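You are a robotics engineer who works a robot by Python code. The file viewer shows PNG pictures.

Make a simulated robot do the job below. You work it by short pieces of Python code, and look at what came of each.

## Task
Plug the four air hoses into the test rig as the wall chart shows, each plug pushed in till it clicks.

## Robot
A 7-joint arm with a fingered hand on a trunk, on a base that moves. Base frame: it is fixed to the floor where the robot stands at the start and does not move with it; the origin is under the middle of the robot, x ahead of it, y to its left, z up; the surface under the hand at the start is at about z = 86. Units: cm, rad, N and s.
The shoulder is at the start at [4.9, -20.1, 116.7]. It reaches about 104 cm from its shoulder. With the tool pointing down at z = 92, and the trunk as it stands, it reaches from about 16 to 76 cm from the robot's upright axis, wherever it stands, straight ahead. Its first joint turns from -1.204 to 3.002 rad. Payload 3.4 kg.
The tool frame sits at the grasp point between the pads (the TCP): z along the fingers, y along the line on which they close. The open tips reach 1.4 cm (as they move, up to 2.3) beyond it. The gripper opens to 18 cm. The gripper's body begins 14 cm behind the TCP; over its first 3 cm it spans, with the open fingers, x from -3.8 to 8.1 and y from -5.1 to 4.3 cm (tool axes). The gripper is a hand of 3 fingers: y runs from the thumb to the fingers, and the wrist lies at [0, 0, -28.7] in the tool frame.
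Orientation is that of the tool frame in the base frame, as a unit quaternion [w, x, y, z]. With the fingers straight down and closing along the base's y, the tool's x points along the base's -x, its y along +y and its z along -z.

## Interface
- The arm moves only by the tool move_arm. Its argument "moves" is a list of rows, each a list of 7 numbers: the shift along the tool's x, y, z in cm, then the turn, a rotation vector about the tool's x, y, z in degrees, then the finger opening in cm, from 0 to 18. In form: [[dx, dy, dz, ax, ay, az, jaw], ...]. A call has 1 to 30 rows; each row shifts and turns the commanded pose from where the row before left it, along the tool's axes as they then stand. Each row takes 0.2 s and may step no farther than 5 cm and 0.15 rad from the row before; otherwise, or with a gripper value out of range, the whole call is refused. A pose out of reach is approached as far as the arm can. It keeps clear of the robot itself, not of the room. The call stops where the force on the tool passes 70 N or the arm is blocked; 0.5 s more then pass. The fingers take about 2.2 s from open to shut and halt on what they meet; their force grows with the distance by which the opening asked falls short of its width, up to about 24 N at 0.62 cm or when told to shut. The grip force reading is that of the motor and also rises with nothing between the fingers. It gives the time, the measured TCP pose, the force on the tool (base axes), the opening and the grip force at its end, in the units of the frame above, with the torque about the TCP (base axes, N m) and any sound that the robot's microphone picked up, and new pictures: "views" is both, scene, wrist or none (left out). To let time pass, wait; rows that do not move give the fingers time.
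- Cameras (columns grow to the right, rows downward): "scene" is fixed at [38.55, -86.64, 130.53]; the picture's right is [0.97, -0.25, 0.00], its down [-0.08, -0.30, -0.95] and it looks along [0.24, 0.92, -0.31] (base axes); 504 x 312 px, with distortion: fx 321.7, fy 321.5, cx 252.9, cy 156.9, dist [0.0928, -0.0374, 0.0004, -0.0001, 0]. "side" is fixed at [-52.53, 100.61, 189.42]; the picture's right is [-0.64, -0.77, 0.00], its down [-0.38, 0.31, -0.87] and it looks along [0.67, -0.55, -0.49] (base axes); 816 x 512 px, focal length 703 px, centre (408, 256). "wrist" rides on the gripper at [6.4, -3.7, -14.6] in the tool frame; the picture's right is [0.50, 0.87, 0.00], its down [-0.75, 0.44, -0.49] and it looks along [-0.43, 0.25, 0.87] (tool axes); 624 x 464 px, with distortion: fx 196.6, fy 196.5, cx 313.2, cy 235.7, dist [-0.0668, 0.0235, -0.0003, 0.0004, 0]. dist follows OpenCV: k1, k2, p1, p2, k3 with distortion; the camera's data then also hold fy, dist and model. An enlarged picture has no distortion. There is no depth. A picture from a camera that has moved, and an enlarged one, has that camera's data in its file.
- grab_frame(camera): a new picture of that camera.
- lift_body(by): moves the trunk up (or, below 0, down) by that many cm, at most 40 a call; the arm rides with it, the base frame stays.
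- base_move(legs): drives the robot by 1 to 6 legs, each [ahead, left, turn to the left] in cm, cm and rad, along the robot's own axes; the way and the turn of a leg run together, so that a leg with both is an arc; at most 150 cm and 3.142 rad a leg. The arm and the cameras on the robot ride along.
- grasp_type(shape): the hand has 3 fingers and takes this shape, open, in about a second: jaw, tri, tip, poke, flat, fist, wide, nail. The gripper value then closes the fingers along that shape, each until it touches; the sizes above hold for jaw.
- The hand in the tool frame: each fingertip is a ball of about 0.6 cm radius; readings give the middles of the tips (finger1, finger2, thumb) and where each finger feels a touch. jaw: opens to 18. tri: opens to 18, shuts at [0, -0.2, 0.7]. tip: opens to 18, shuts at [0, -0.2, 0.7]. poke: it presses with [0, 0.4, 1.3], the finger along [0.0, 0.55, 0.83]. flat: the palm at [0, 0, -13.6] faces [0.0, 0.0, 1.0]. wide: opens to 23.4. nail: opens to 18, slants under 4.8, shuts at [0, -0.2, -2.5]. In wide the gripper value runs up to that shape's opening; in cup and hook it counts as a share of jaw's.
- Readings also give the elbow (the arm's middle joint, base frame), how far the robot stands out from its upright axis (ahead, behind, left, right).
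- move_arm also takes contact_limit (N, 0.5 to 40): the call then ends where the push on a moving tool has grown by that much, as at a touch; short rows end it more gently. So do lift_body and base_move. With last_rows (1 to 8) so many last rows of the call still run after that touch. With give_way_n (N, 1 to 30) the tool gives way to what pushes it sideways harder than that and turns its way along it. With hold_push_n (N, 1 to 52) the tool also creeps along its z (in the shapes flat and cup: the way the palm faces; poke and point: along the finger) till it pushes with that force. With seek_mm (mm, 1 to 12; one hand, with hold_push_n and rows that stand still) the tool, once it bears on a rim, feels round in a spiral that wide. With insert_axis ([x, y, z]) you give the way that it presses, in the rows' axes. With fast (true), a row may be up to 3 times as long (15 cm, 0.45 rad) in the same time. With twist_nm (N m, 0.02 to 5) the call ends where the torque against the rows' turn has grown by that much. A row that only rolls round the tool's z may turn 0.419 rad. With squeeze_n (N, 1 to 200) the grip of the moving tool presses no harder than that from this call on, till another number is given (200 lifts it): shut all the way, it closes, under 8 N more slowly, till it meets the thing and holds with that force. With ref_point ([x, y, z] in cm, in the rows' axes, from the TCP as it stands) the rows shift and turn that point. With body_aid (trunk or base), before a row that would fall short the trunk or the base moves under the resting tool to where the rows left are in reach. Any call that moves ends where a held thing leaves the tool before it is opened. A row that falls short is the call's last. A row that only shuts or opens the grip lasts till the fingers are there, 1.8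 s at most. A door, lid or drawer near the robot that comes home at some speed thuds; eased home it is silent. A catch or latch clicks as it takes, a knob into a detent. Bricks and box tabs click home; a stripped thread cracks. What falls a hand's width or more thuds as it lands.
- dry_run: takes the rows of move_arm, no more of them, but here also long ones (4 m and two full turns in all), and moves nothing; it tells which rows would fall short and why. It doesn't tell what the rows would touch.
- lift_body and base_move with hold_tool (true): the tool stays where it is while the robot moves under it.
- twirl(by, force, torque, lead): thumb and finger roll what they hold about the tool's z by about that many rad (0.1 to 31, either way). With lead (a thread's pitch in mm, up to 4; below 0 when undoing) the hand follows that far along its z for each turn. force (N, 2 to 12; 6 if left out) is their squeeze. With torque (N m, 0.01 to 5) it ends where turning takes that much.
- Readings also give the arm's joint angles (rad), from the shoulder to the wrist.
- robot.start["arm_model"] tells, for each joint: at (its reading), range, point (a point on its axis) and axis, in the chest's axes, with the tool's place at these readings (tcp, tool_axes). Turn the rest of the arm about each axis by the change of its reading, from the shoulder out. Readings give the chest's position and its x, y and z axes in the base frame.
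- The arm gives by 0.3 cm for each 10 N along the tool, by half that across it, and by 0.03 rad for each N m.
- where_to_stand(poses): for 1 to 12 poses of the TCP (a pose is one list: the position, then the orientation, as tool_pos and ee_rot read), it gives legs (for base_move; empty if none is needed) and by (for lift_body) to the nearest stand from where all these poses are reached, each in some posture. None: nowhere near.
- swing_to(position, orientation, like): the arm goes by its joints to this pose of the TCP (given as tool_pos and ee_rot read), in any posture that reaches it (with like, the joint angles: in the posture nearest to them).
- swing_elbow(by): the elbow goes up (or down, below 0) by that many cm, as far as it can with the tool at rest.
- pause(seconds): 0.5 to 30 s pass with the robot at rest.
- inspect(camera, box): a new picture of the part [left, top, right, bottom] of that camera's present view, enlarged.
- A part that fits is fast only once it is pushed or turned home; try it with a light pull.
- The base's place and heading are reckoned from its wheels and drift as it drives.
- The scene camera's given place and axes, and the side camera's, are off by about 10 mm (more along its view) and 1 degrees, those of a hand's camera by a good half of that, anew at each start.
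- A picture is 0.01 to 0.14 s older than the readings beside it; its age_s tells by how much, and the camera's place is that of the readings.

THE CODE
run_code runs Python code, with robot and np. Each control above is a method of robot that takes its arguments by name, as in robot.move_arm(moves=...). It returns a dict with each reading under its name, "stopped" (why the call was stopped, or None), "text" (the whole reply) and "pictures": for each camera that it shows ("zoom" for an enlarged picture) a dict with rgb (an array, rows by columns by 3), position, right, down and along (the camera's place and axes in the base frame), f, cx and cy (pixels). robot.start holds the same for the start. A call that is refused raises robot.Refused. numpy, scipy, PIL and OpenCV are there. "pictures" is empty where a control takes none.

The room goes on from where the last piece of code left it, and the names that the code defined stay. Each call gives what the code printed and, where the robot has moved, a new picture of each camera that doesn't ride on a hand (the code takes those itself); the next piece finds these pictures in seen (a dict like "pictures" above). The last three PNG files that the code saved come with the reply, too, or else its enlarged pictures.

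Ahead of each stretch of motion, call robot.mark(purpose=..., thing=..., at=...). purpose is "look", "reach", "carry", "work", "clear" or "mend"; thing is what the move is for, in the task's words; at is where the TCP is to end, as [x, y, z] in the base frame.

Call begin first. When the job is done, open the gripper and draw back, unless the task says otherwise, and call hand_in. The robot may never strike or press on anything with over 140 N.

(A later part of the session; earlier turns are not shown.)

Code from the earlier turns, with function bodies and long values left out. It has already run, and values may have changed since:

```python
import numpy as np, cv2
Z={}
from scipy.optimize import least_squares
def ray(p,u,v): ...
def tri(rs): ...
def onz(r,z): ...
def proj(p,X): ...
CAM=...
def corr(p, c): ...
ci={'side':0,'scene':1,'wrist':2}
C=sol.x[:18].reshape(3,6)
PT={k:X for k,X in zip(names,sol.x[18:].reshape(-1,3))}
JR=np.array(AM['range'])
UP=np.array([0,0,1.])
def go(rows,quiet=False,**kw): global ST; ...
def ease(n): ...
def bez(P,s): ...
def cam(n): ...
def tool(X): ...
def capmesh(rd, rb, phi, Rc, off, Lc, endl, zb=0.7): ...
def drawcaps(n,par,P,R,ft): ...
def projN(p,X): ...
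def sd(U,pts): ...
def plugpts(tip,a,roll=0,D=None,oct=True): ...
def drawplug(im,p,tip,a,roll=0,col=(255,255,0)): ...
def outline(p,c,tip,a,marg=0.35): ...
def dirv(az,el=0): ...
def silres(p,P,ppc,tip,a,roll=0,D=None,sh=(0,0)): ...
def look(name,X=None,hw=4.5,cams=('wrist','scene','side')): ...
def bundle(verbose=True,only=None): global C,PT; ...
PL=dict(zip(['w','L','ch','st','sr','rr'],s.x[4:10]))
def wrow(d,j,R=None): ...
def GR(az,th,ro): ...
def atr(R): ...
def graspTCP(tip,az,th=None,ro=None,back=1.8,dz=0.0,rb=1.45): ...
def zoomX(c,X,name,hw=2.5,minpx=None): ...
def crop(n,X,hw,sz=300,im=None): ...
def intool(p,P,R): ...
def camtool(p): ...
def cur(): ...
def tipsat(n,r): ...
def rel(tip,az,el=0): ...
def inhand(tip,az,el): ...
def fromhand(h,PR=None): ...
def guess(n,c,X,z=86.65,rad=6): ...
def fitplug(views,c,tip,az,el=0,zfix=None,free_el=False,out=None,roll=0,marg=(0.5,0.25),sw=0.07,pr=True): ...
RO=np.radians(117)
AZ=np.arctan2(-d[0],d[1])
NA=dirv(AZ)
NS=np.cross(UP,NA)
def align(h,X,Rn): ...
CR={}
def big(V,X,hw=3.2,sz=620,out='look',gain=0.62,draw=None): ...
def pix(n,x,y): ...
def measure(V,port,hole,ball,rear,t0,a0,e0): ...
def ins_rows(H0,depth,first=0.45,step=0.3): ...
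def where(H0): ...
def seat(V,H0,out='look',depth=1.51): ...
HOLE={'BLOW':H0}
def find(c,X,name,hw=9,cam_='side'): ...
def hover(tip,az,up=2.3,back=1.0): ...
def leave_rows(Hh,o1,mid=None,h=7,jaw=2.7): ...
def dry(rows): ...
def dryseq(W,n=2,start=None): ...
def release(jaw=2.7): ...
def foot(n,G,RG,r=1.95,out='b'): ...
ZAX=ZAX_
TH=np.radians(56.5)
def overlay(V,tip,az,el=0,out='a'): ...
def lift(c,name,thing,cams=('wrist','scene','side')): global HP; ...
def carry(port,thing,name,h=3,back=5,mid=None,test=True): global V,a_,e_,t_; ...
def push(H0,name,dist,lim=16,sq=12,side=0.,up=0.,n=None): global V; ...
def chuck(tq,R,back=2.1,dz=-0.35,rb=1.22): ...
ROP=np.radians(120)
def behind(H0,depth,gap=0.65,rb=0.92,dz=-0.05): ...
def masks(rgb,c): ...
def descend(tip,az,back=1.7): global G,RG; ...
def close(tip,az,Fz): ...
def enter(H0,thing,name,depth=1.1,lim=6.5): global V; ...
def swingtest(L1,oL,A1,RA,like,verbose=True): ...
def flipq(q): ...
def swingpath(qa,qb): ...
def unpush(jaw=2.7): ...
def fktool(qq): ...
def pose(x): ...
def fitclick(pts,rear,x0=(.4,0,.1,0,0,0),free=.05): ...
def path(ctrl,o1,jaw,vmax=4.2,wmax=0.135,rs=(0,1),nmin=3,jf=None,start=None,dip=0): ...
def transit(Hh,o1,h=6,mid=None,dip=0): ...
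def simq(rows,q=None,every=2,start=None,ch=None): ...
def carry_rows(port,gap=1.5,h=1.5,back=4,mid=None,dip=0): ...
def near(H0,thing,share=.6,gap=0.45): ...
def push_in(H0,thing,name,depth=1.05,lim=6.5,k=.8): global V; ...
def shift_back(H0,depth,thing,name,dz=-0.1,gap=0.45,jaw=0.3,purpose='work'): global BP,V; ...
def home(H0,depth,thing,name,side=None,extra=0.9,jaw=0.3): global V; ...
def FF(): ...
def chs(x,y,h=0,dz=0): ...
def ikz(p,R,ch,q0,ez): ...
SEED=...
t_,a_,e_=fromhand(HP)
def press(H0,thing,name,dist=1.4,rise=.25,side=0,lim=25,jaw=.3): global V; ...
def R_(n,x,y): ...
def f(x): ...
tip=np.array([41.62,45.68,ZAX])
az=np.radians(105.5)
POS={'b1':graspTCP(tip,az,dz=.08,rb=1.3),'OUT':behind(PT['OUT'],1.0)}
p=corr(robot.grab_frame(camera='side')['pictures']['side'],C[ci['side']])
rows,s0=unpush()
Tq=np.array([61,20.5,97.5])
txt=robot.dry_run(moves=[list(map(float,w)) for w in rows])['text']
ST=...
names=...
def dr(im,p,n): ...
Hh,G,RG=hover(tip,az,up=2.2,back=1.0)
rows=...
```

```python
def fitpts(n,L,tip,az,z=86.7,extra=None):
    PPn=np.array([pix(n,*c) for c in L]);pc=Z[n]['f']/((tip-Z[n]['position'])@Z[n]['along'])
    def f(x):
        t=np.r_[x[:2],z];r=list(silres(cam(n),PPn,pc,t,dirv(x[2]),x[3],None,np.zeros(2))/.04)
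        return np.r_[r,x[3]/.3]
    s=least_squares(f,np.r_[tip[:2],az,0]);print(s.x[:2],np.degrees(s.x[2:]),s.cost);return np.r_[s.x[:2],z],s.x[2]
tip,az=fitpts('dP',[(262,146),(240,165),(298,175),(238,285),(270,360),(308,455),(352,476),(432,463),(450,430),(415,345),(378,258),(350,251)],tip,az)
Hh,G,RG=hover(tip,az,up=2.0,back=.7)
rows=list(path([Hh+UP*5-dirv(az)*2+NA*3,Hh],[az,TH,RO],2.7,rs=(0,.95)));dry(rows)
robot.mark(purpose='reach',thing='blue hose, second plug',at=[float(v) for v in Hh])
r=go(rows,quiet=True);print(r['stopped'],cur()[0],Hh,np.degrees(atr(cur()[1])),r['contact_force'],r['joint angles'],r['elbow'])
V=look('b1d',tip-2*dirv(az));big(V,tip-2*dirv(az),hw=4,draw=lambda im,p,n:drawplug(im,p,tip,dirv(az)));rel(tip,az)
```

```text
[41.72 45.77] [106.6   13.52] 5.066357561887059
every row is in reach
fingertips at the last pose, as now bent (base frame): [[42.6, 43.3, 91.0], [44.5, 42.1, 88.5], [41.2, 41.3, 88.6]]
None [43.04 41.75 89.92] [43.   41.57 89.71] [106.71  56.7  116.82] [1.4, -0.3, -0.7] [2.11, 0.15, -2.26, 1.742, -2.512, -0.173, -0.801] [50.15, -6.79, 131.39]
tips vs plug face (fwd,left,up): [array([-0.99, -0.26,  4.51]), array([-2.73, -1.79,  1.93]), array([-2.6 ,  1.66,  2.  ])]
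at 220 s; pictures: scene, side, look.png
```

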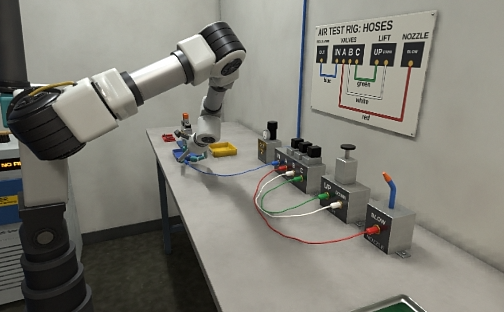

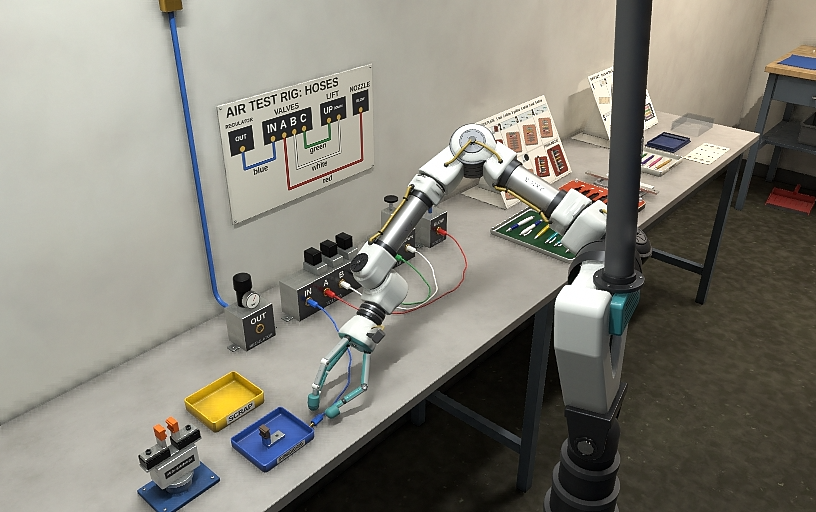

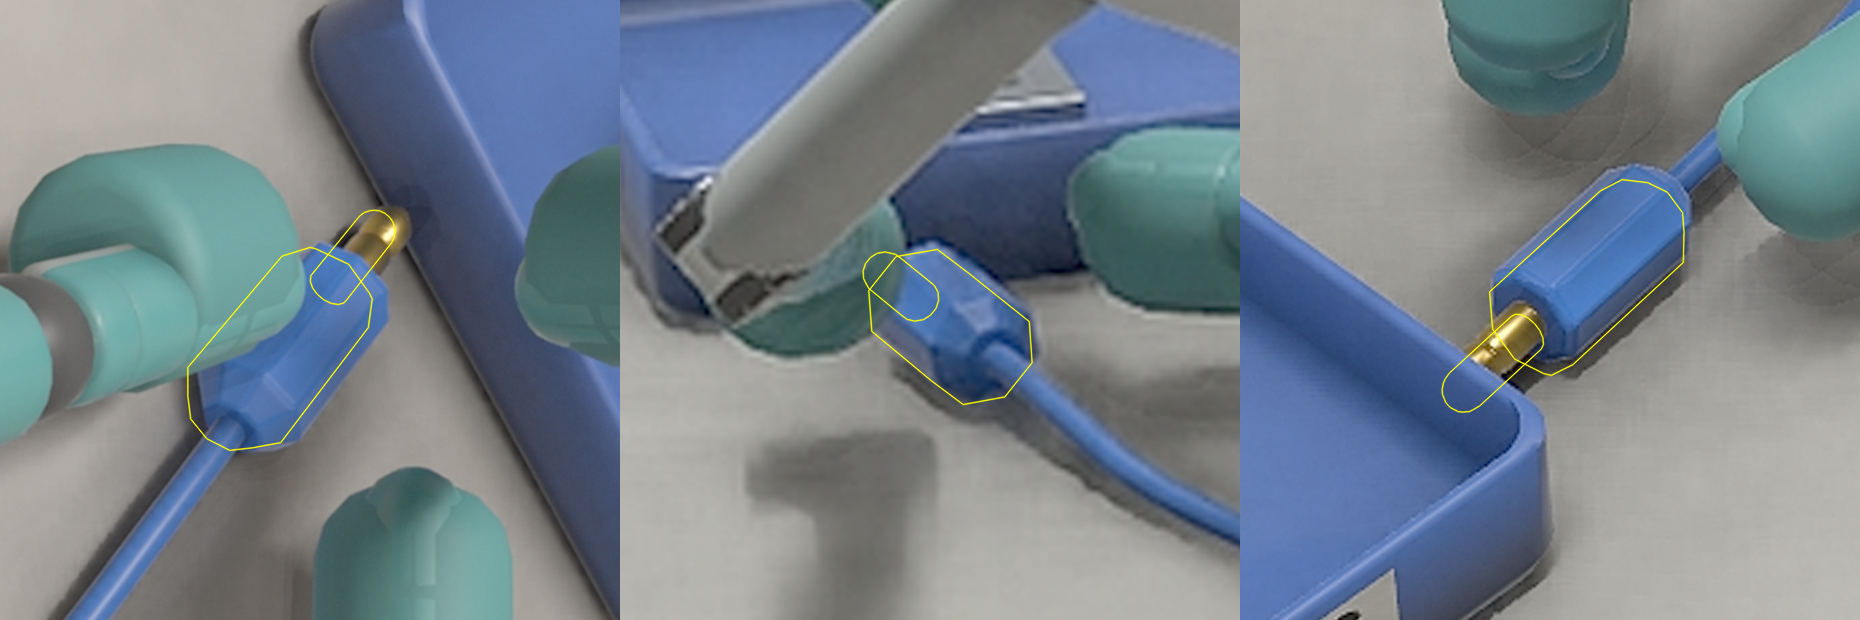

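```python
A={'b1dwrist':[(397,206),(410,228),(322,242),(360,262),(388,290),(385,322),(340,380),(295,437),(250,448),(205,420),(199,378)]}
PPa={n:np.array([pix(n,*c) for c in L]) for n,L in A.items()}
big(['dP','dS'],np.array([41.62,45.68,ZAX])-2*dirv(np.radians(105.5)),hw=4,out='b')
PPa['dP']=np.array([pix('dP',*c) for c in [(262,146),(240,165),(298,175),(238,285),(270,360),(308,455),(352,476),(432,463),(450,430),(415,345),(378,258),(350,251)]])
def f(x):
    r=[]
    for n,Pn in PPa.items():
        pc=Z[n]['f']/((tip-Z[n]['position'])@Z[n]['along']);r+=list(silres(cam(n),Pn,pc,x[:3],dirv(x[3]),x[4],None,np.zeros(2))/.04)
    return np.r_[r,x[4]/.4,(x[2]-86.72)/.08]
s=least_squares(f,np.r_[tip,az,0]);print(s.x[:3],np.degrees(s.x[3:]),s.cost)
tipz,azz=s.x[:3],s.x[3]
big(['b1dwrist','dP'],tip-2*dirv(az),hw=4,out='a',draw=lambda im,p,n:drawplug(im,p,tipz,dirv(azz),s.x[4]))
```

```text
[41.69 45.73 86.98] [106.89   0.33] 34.34920934569369
at 220 s; pictures: b.png, a.png
```

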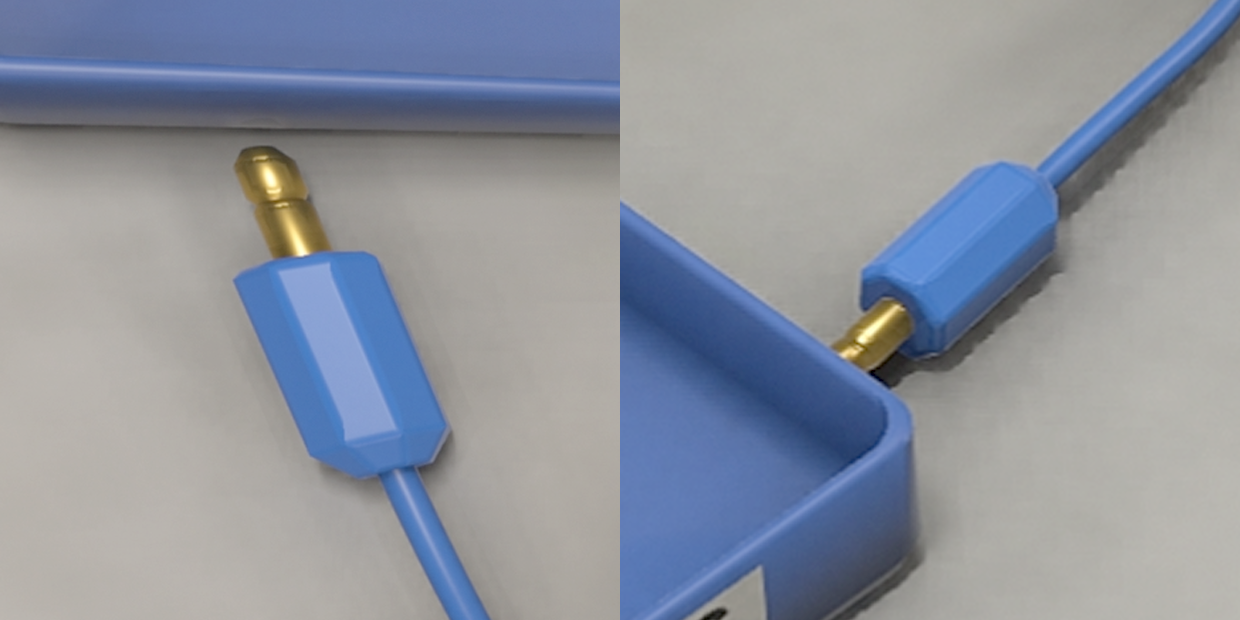

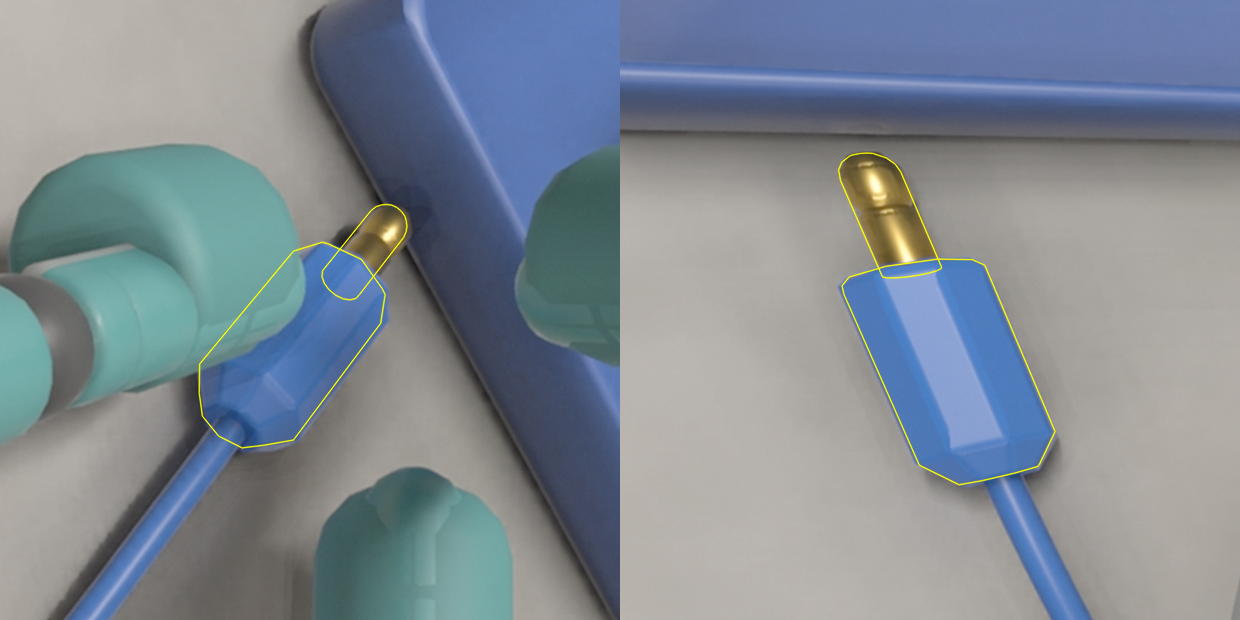

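```python
tip=np.array([41.70,45.74,86.9]);az=azz
G,RG=graspTCP(tip,az,dz=0.08,rb=1.3,back=1.85)
robot.mark(purpose='reach',thing='blue hose, second plug',at=[float(v) for v in G])
Fz=descend(tip,az,back=1.85);print(ST['joint angles'],ST['elbow'],np.degrees(atr(cur()[1])))
V=look('b1e',tip-2*dirv(az));overlay(V,tip,az,0,'look')
```

```text
down None [42.71 42.34 87.59] [42.78 42.32 87.91] F [0.4, -0.5, 1.6] 1.96 2.6
tips vs plug face (fwd,left,up): [array([-0.89, -0.07,  1.26]), array([-2.  , -1.14, -0.21]), array([-1.86,  1.31, -0.24])]
touch: [None, array([-1.95, -0.83, -0.31]), array([-1.61,  0.94, -0.6 ])]
[2.049, 0.138, -2.25, 1.717, -2.522, -0.145, -0.833] [50.54, -6.31, 128.95] [106.47  56.4  117.21]
at 222 s; pictures: scene, side, look.png
```

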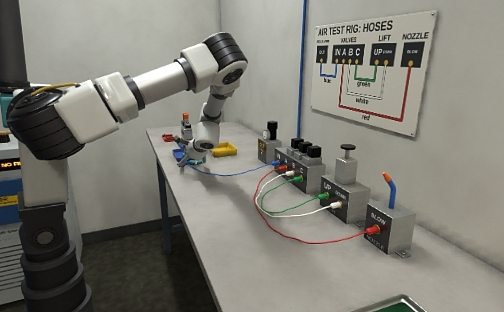

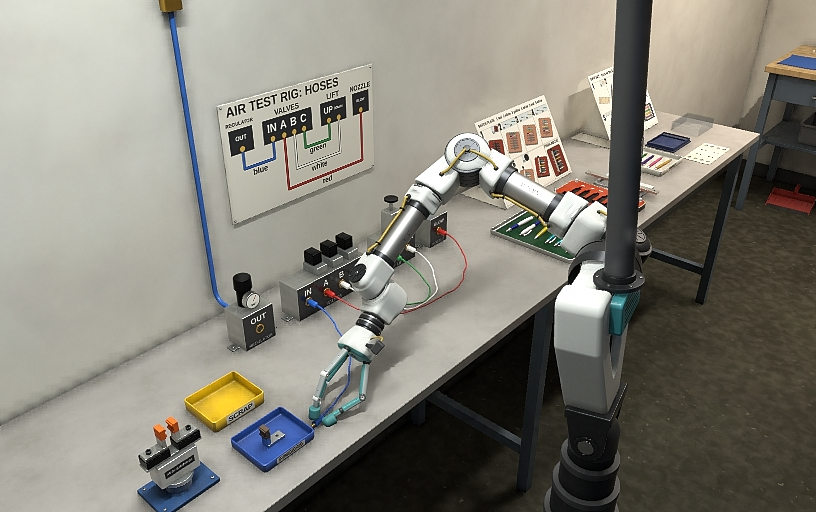

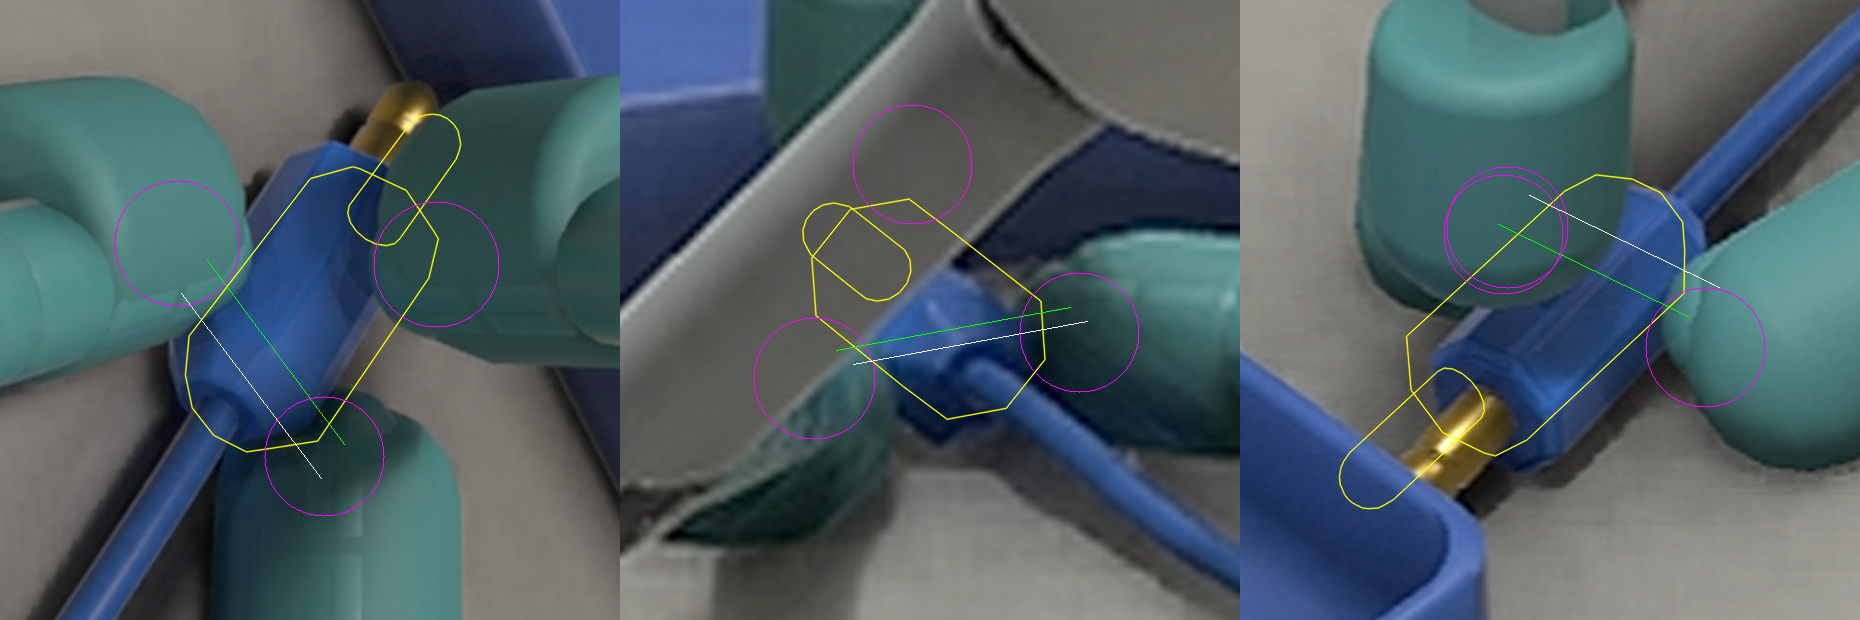

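```python
tip=np.array([41.64,45.76,86.68])
robot.mark(purpose='reach',thing='blue hose, second plug',at=[float(v) for v in cur()[0]])
close(tip,az,Fz+.7)
V=look('b1f',tip-2*dirv(az),cams=('wrist','side'));overlay(V,tip,az,0,'look')
```

```text
shut None F [-0.1, -1.3, 2.4] gap 1.57 4.1 [[0.73, 0.31, 0.65], [-0.94, 0.73, 0.69], [0.01, -1.32, 0.61]]
tips vs plug face (fwd,left,up): [array([-1.21,  0.18,  1.18]), array([-1.9 , -0.95,  0.08]), array([-2.  ,  1.31,  0.05])]
touch: [array([-1.24,  0.13,  0.65]), array([-1.94, -0.68, -0.01]), array([-1.86,  1.01, -0.11])]
at 223 s; pictures: scene, side, look.png
```

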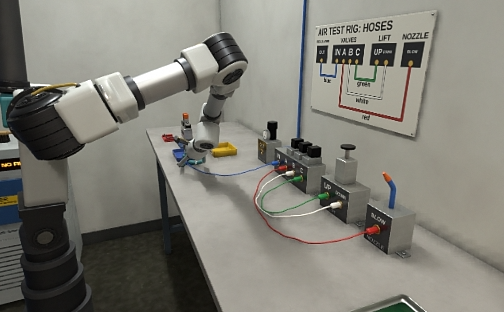

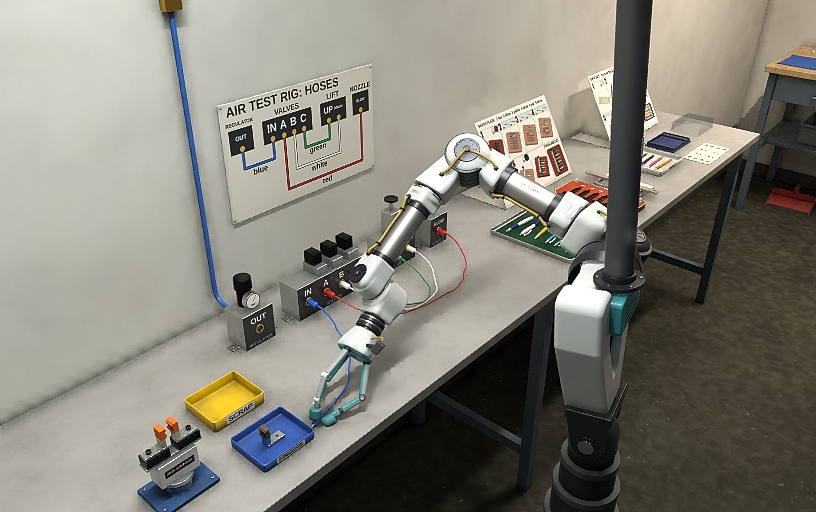

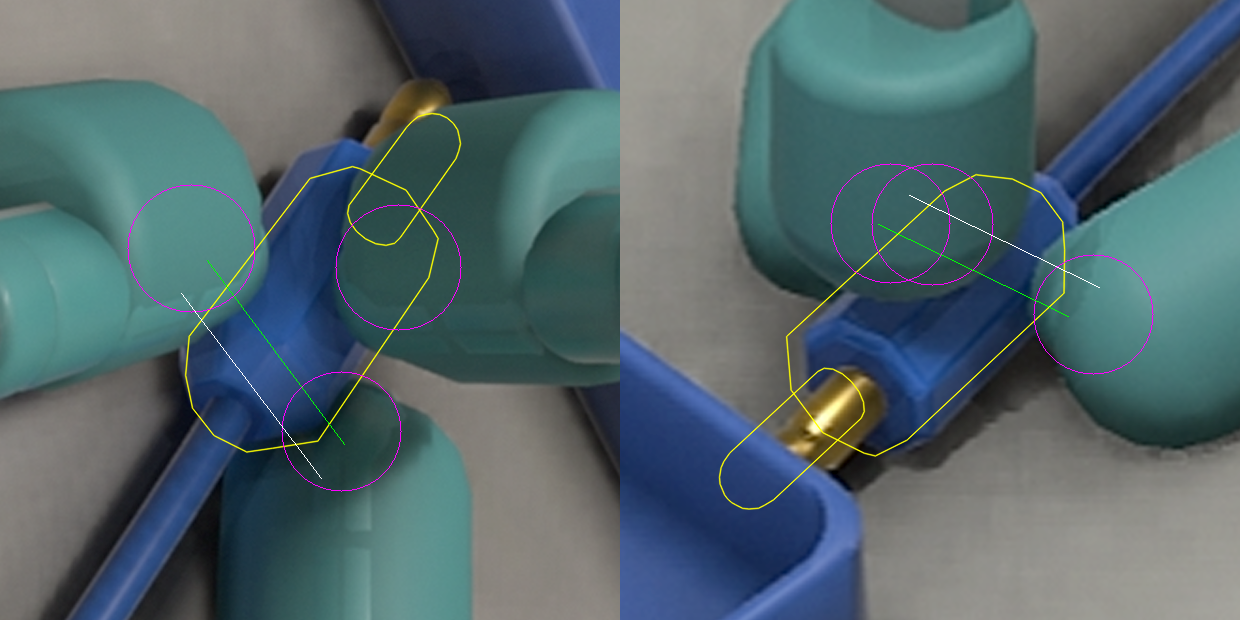

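```python
o,d=R_('dO',321,256);Ho=o+d*((PT['OUT']-o)@NA)/(d@NA);print('OUT by the wrist camera',Ho,PT['OUT'])
PT['OUTfix']=PT['OUT'].copy();PT['OUT']=np.r_[Ho[:2],90.47]
s_=np.cross(UP,dirv(az));HP=inhand(tip-UP*.25+s_*.18+dirv(az)*.1,az,-0.07)
def carry_rows(port,gap=1.7,h=1.5,back=4,mid=None,dip=0):
    T,RT=align(HP,PT[port]-NA*gap,GR(AZ,TH,RO));P,R=cur();b=-dirv(az)
    pre=[wrow(UP*.4+b*.15,0,R),wrow(UP*.9+b*.45,0,R)];P2=P+UP*1.2+b*.6
    ctrl=[P2+UP*h+b*2.5]+(mid or [])+[T-NA*back+UP*h*.6,T]
    return pre+list(path(ctrl,atr(RT),0,vmax=3.2,wmax=0.12,rs=(0.03,.92),start=(P2,R),dip=dip)),T,RT
rows,T,RT=carry_rows('OUT',h=6,back=7);simq(rows,every=3)
carry('OUT','blue plug to port OUT','b1g',h=6,back=7)
```

```text
OUT by the wrist camera [73.74 38.32 90.63] [73.8  37.88 90.46]
0 [42.6 42.  88. ] [ 2.05  0.15 -2.25  1.72 -2.52 -0.16 -0.83] 0.0 [ 51.  -6. 129.]
3 [43.  41.3 89.7] [ 2.09  0.18 -2.25  1.77 -2.5  -0.12 -0.82] 0.0 [ 51.  -8. 130.]
6 [44.4 40.4 91.4] [ 2.03  0.3  -2.09  1.91 -2.46  0.22 -0.82] 0.0 [ 52. -12. 128.]
9 [47.9 39.3 92.9] [ 1.93  0.35 -1.92  2.02 -2.53  0.64 -0.67] 0.0 [ 53. -13. 125.]
12 [53.2 38.3 93.7] [ 1.88  0.29 -1.85  2.01 -2.56  1.02 -0.47] 0.0 [ 53. -11. 124.]
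15 [59.1 37.6 93.7] [ 1.85  0.18 -1.82  1.85 -2.54  1.3  -0.33] 0.0 [ 52.  -6. 123.]
18 [64.  37.3 92.9] [ 1.79  0.05 -1.8   1.61 -2.51  1.48 -0.25] 0.0 [ 51.  -1. 121.]
21 [67.2 37.4 91.9] [ 1.75 -0.04 -1.8   1.41 -2.5   1.54 -0.24] 0.0 [ 50.   1. 119.]
23 [68.2 37.5 91.4] [ 1.74 -0.03 -1.81  1.39 -2.51  1.51 -0.25] 0.0 [ 50.   1. 119.]
24 [68.23 37.51 91.34] [  7.48  60.46 116.98] every row is in reach
None [68.24 37.72 91.11] [0.2, 0.2, -0.6] gap 1.51 2.4 [[0.84, 0.44, 0.49], [-1.09, 0.72, 0.78], [0.0, -1.3, 0.63]] [1.705, -0.023, -1.747, 1.403, -2.562, 1.553, -0.295] [50.11, 0.93, 117.08]
at 228 s; pictures: scene, side, look.png
```

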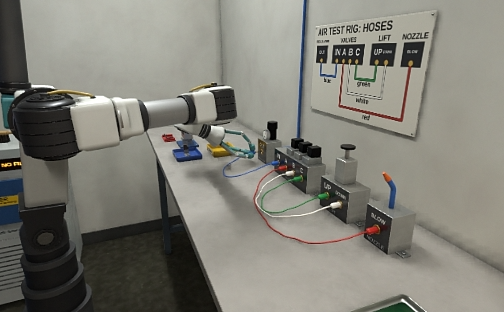

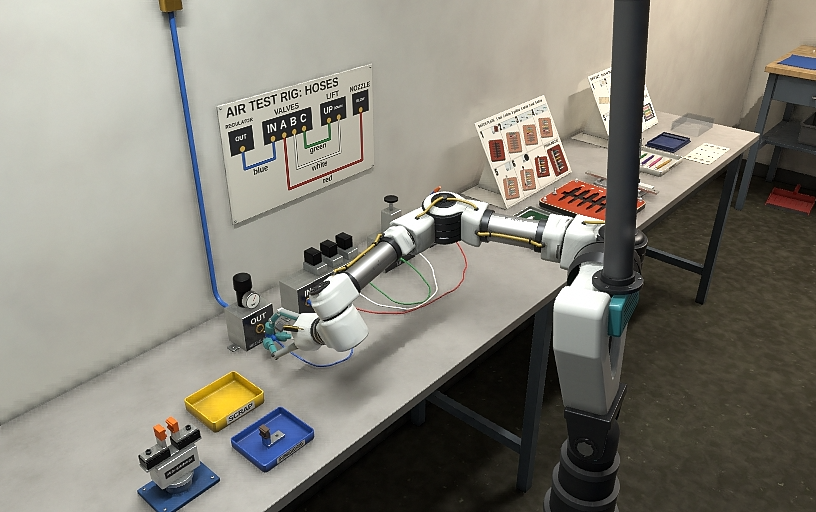

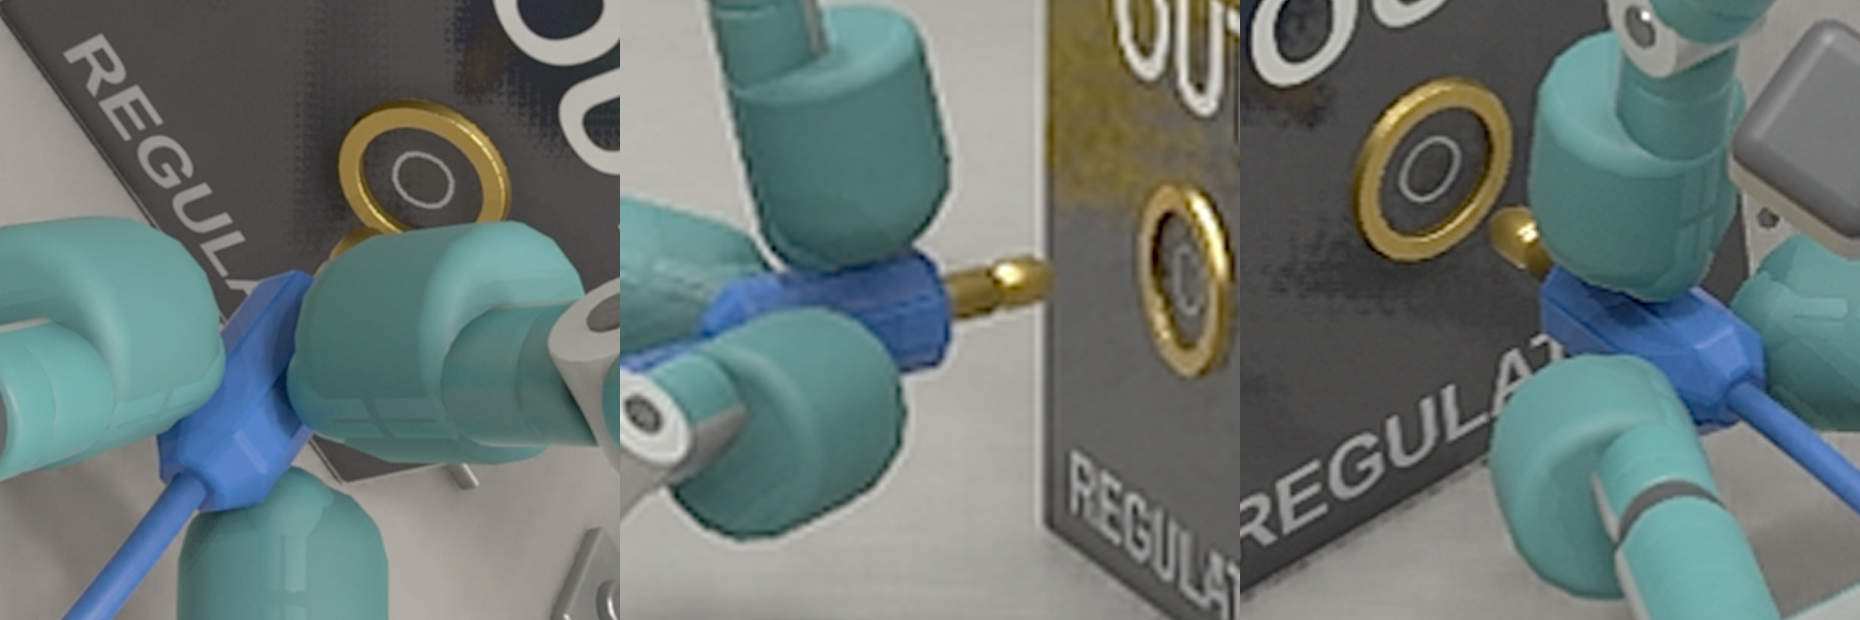

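```python
Hw,err=tri([(o,d),R_('b1gwrist',423,180)]);print('two wrist rays',Hw,err)
Hf,err=tri([R_('b1gscene',1186,281),R_('b1gside',1430,169)]);print('fixed',Hf,err)
o2,d2=R_('b1gwrist',423,180);print('wrist ray at z of fixed',onz((o2,d2),Hf[2]),'at face plane',o2+d2*((Hf-o2)@NA)/(d2@NA))
def measure2(V,H0,hole,ball,rear,t0,a0,e0):
    hs={n:np.array(pix(n,*c)) for n,c in zip(V,hole) if c}
    sh={n:(hs[n]-proj(cam(n),H0) if n in hs else np.zeros(2)) for n in V}
    ppc={n:Z[n]['f']/((H0-Z[n]['position'])@Z[n]['along']) for n in V}
    def f(x):
        a=dirv(x[3],x[4]);r=[]
        for L,dd,s in((ball,PL['sr'],.03),(rear,PL['st']+PL['L']+PL['ch'],.06)):
            for n,c in zip(V,L):
                if c: r+=list((proj(cam(n),x[:3]-a*dd)+sh[n]-pix(n,*c))/ppc[n]/s)
        return np.r_[r,(x[:3]-t0)/0.5,(x[3]-a0)/.15,(x[4]-e0)/.15]
    s=least_squares(f,np.r_[t0,a0,e0]);x=s.x;d=x[:3]-H0
    print('view shifts',[(sh[n]/ppc[n]).round(2) for n in V],'cost',round(s.cost,1))
    print('tip - hole (fwd,left,up)',np.array([d@NA,d@NS,d[2]]),'yaw,pitch',np.degrees([x[3]-AZ,x[4]]))
    def dr(im,p,n):
        k=CR[n][1];p['cx']+=sh[n][0]*k;p['cy']+=sh[n][1]*k;drawplug(im,p,x[:3],dirv(x[3],x[4]))
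    big(V,t0-1.3*dirv(a0),hw=3.6,out='a',draw=dr)
    return x[:3],x[3],x[4]
H0=onz((o2,d2),90.5)
tip2,az2,el2=measure2(V,H0,[(423,180),(1186,281),(1430,169)],[(360,253),(1027,279),(1514,230)],[(188,487),None,(1742,398)],t_,a_,e_)
rel(tip2,az2,el2)
```

```text
two wrist rays [73.63 38.35 90.61] [0.09, 0.09]
fixed [73.82 37.91 90.45] [0.03, 0.03]
wrist ray at z of fixed [73.71 38.34 90.45] at face plane [73.76 38.33 90.41]
view shifts [array([ 0., -0.]), array([0.28, 0.19]), array([ 0.3 , -0.24])] cost 5.1
tip - hole (fwd,left,up) [-1.65  0.25  0.2 ] yaw,pitch [2.15 8.05]
tips vs plug face (fwd,left,up): [array([-1.21, -0.05,  1.4 ]), array([-2.  , -1.16, -0.03]), array([-1.99,  1.14,  0.08])]
touch: [None, array([-2.12, -0.72,  0.05]), array([-2.02,  0.7 ,  0.08])]
at 228 s; pictures: a.png
```

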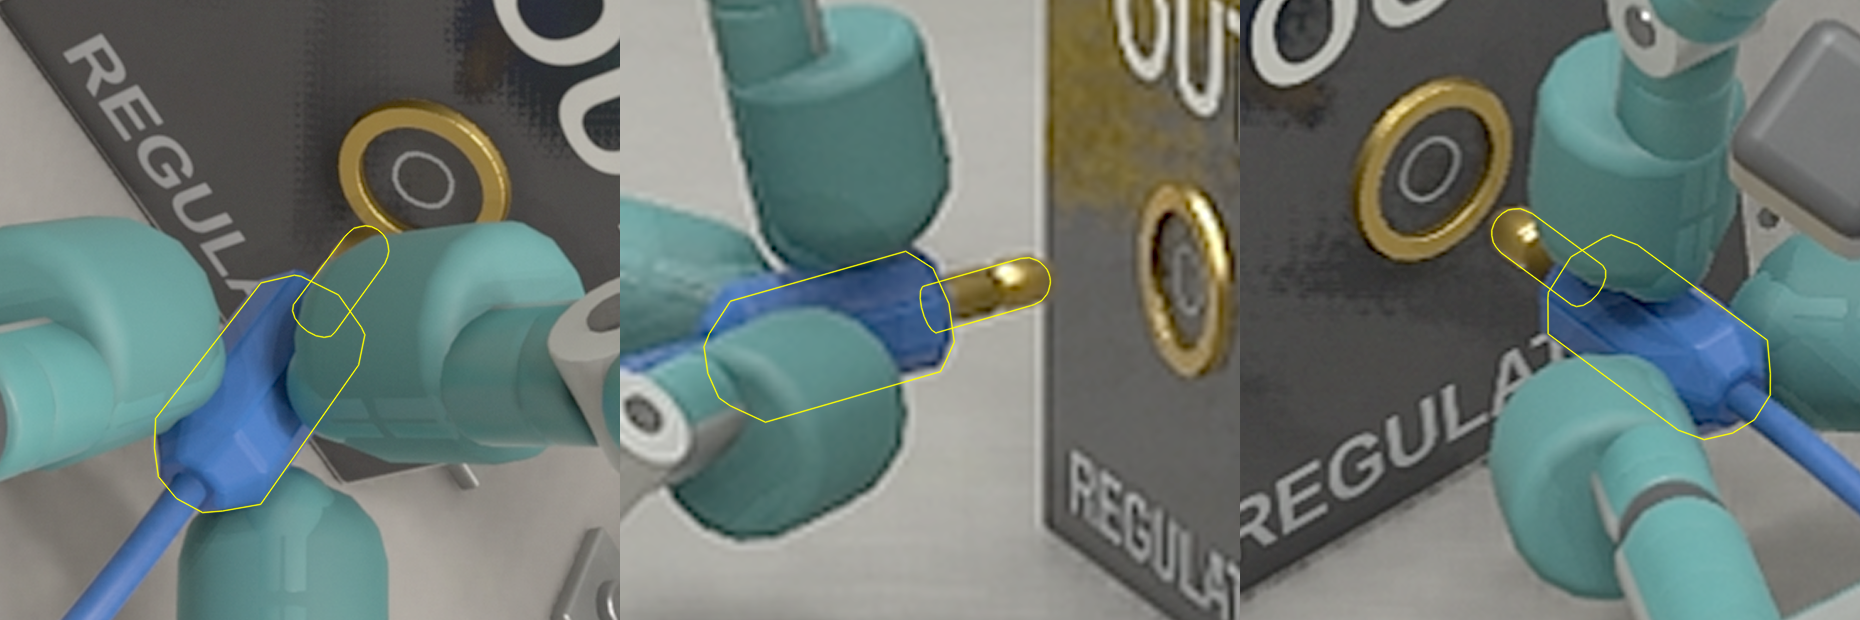

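```python
HP=inhand(tip2,az2,el2)
near(H0,'blue plug to port OUT',share=1.0,gap=.5)
t_,a_,e_=fromhand(HP);V=look('b1h',H0-1.5*NA,hw=3.5);big(V,H0-1.6*NA,hw=3.0)
```

```text
None gap 1.51 2.8 [1.709, -0.016, -1.669, 1.29, -2.435, 1.517, -0.41] [50.36, 0.65, 117.55]
stem tip by the hand (fwd,left,up) [-0.48 -0.13  0.15] force [-1.09  0.15  0.1 ]
at 229 s; pictures: scene, side, look.png
```

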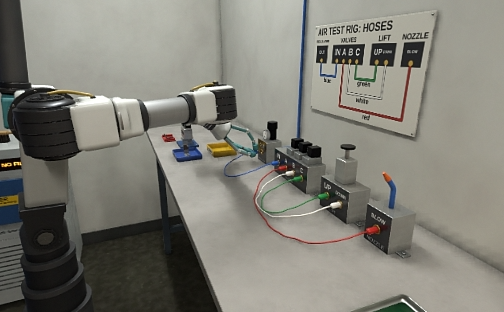

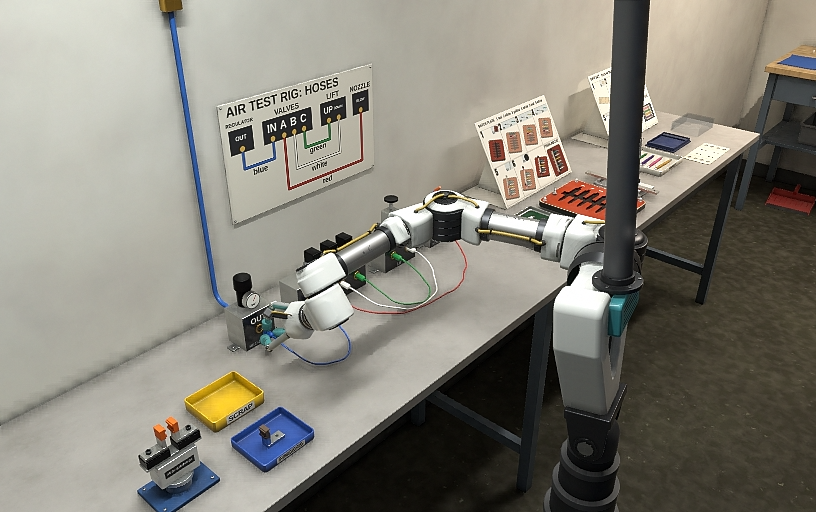

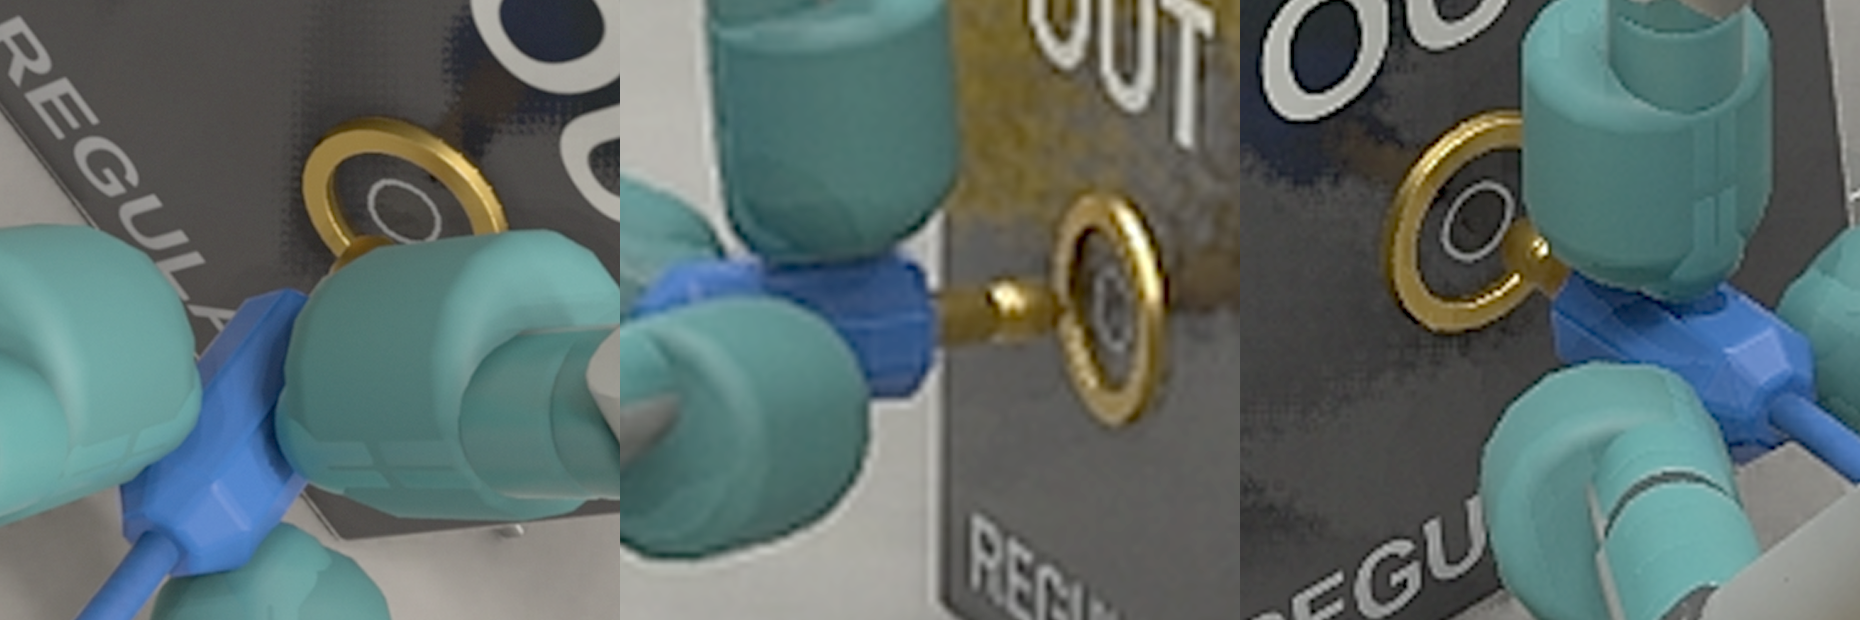

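```python
tip2,az2,el2=measure2(V,H0,[(404,210),(1112,311),(1477,222)],[(369,266),(1031,311),(1530,251)],[(158,542),None,(1785,410)],t_,a_,e_)
rel(tip2,az2,el2);print(np.degrees(atr(cur()[1])))
```

```text
view shifts [array([0.18, 0.02]), array([0.29, 0.19]), array([ 0.3 , -0.22])] cost 1.3
tip - hole (fwd,left,up) [-0.59 -0.    0.09] yaw,pitch [-0.63 -0.36]
tips vs plug face (fwd,left,up): [array([-1.12, -0.21,  1.42]), array([-1.88, -1.32, -0.02]), array([-1.9 ,  0.98,  0.1 ])]
touch: [None, array([-2.02, -0.77,  0.08]), array([-1.84,  0.55,  0.11])]
[  5.51  52.78 117.2 ]
at 229 s; pictures: a.png
```

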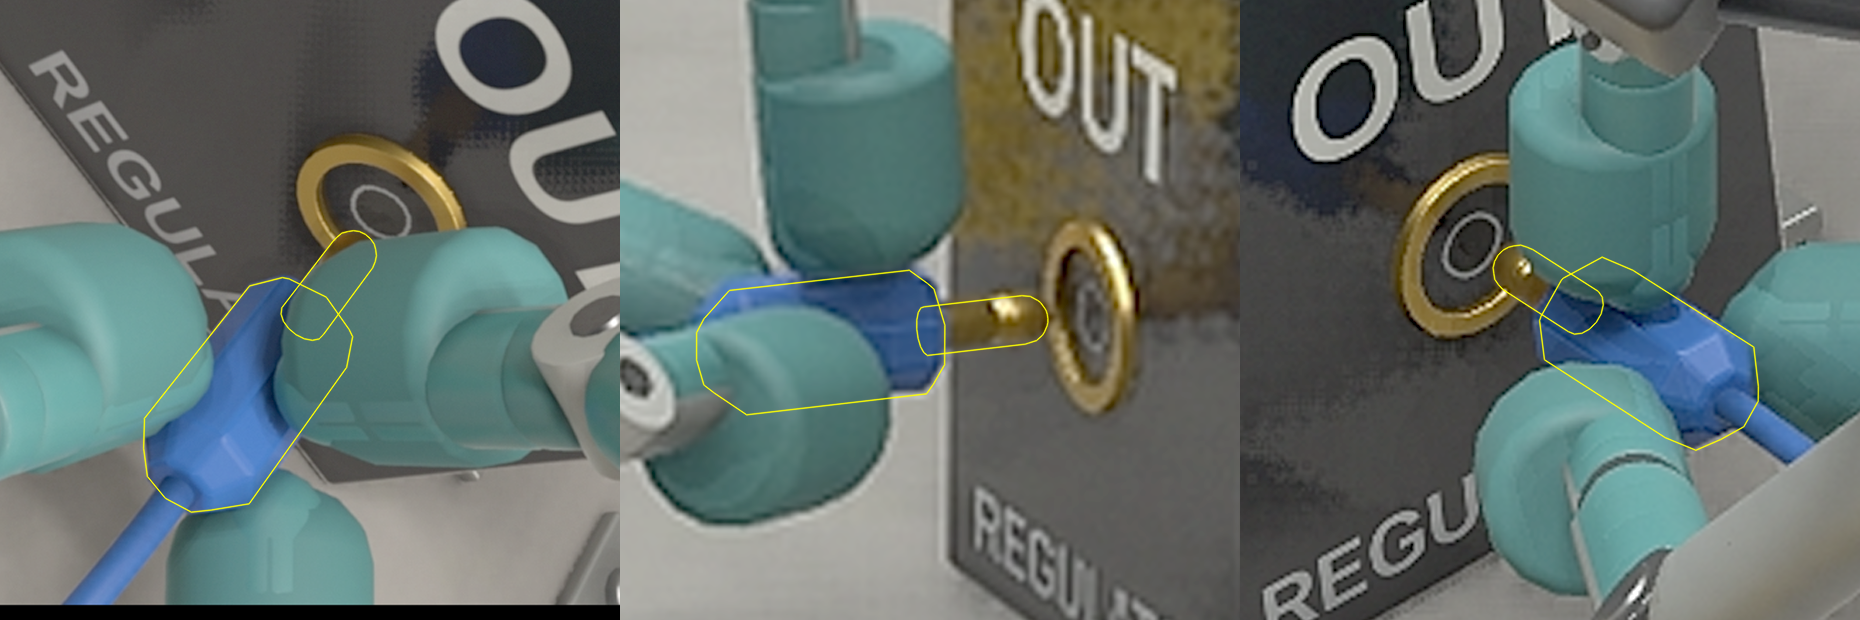

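```python
HP=inhand(tip2,az2,el2)
push_in(H0,'push blue plug into OUT','b1i',depth=1.0,k=.9)
def seat2(V,depth,hw=3.0,out='look'):
    big(V,H0-1.7*NA,hw=hw,out=out,draw=lambda im,p,n:drawplug(im,p,(H0 if CAM[n]=='wrist' else Hf)+NA*depth,NA))
seat2(V,.8)
```

```text
None None gap 1.43 4.1 [1.703, -0.019, -1.667, 1.239, -2.436, 1.478, -0.442]
stem tip by the hand (fwd,left,up) [0.94 0.18 0.15] force [-3.04  0.62  0.1 ]
tips vs plug face (fwd,left,up): [array([-1.06,  0.01,  1.45]), array([-1.71, -1.07,  0.34]), array([-1.77,  1.11,  0.36])]
touch: [None, array([-1.77, -0.65,  0.3 ]), array([-1.8 ,  0.71,  0.31])]
at 231 s; pictures: scene, side, look.png
```

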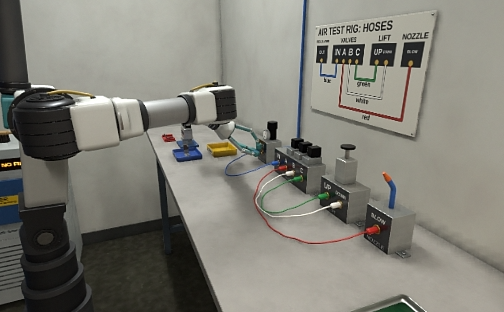

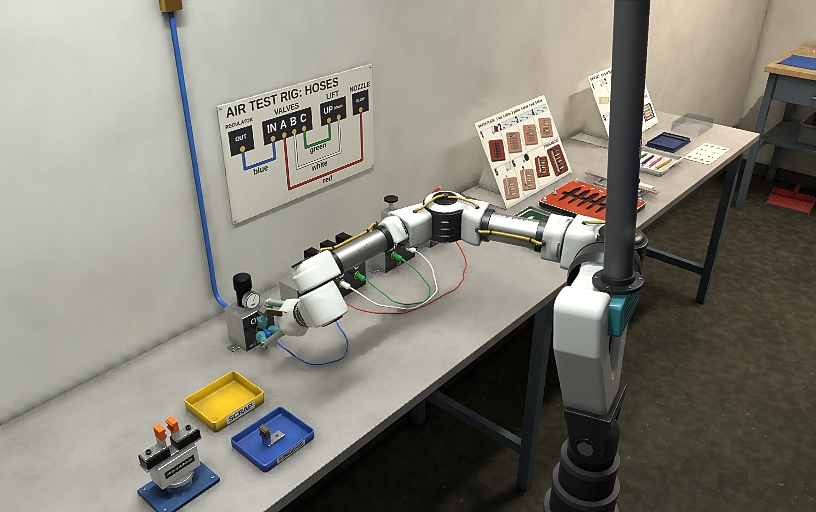

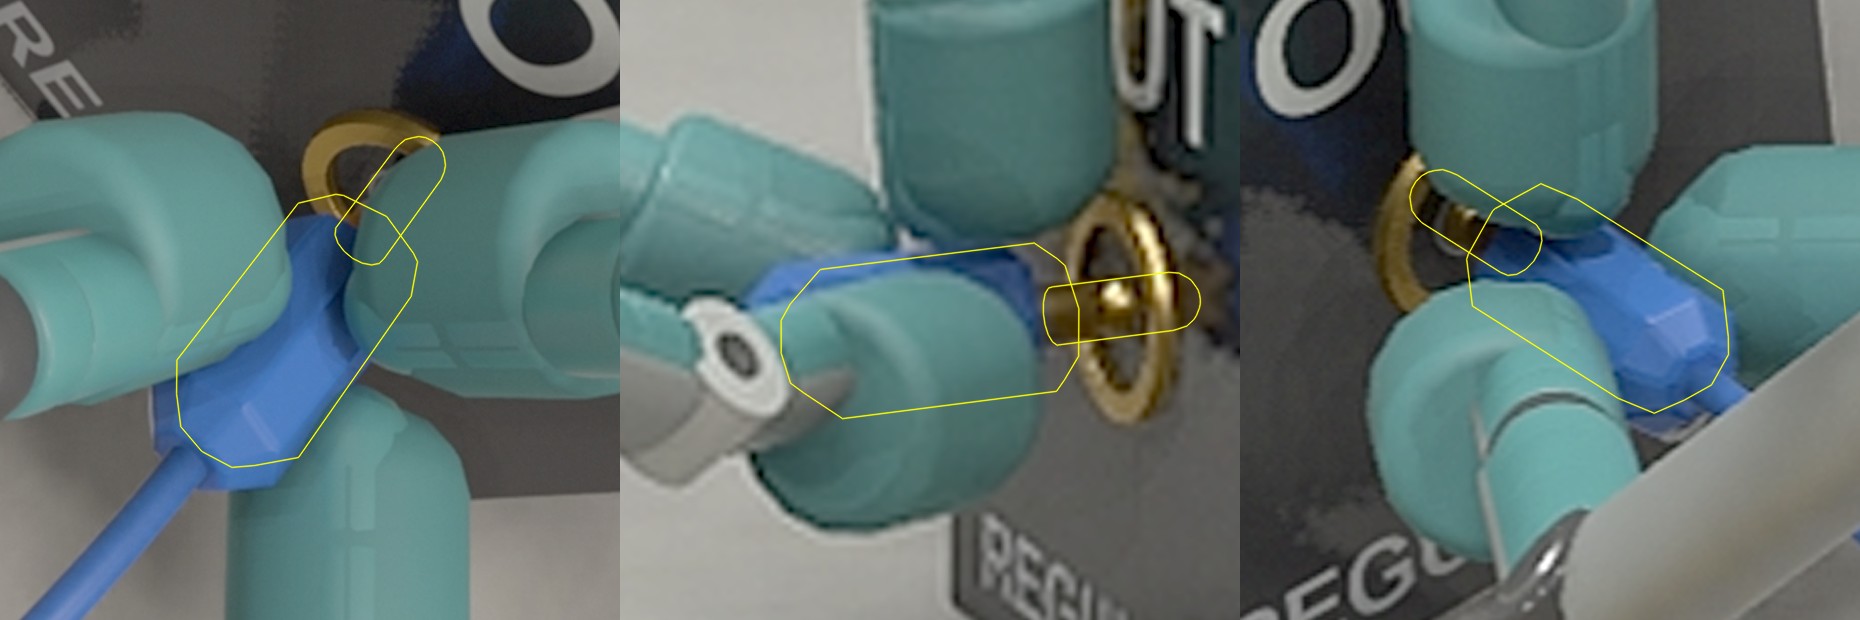

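```python
THP=np.radians(67)
P,R=cur();F=np.array(ST['contact_force']);Pc=P-F*0.035
BP,RB_=behind(H0,0.43,gap=.5,dz=-0.25)
robot.mark(purpose='work',thing='push blue plug into OUT',at=[float(v) for v in BP])
rows=[wrow([0,0,0],2.2,R)]+list(path([BP+UP*.35,BP],[AZ,THP,ROP],2.2,vmax=.9,wmax=.11,start=(Pc,R)))
r=go(rows,quiet=True,squeeze_n=200);print(r['stopped'],r.get('heard'),cur()[0],BP,r['contact_force'],r['finger_gap'],r['finger_force'],r['joint angles'],r['elbow']);rel(H0+NA*.43,AZ)
V=look('b1j',H0-2.5*NA);seat2(V,.43,hw=3.4)
```

```text
None None [68.93 37.7  90.83] [68.94 37.71 90.95] [1.3, -0.6, 0.4] 2.37 0.2 [1.733, -0.066, -1.869, 1.4, -2.611, 1.545, -0.229] [49.06, 2.46, 118.12]
tips vs plug face (fwd,left,up): [array([-2.34,  0.09,  1.74]), array([-3.31, -1.53, -0.7 ]), array([-3.4 ,  1.54, -0.73])]
at 233 s; pictures: scene, side, look.png
```

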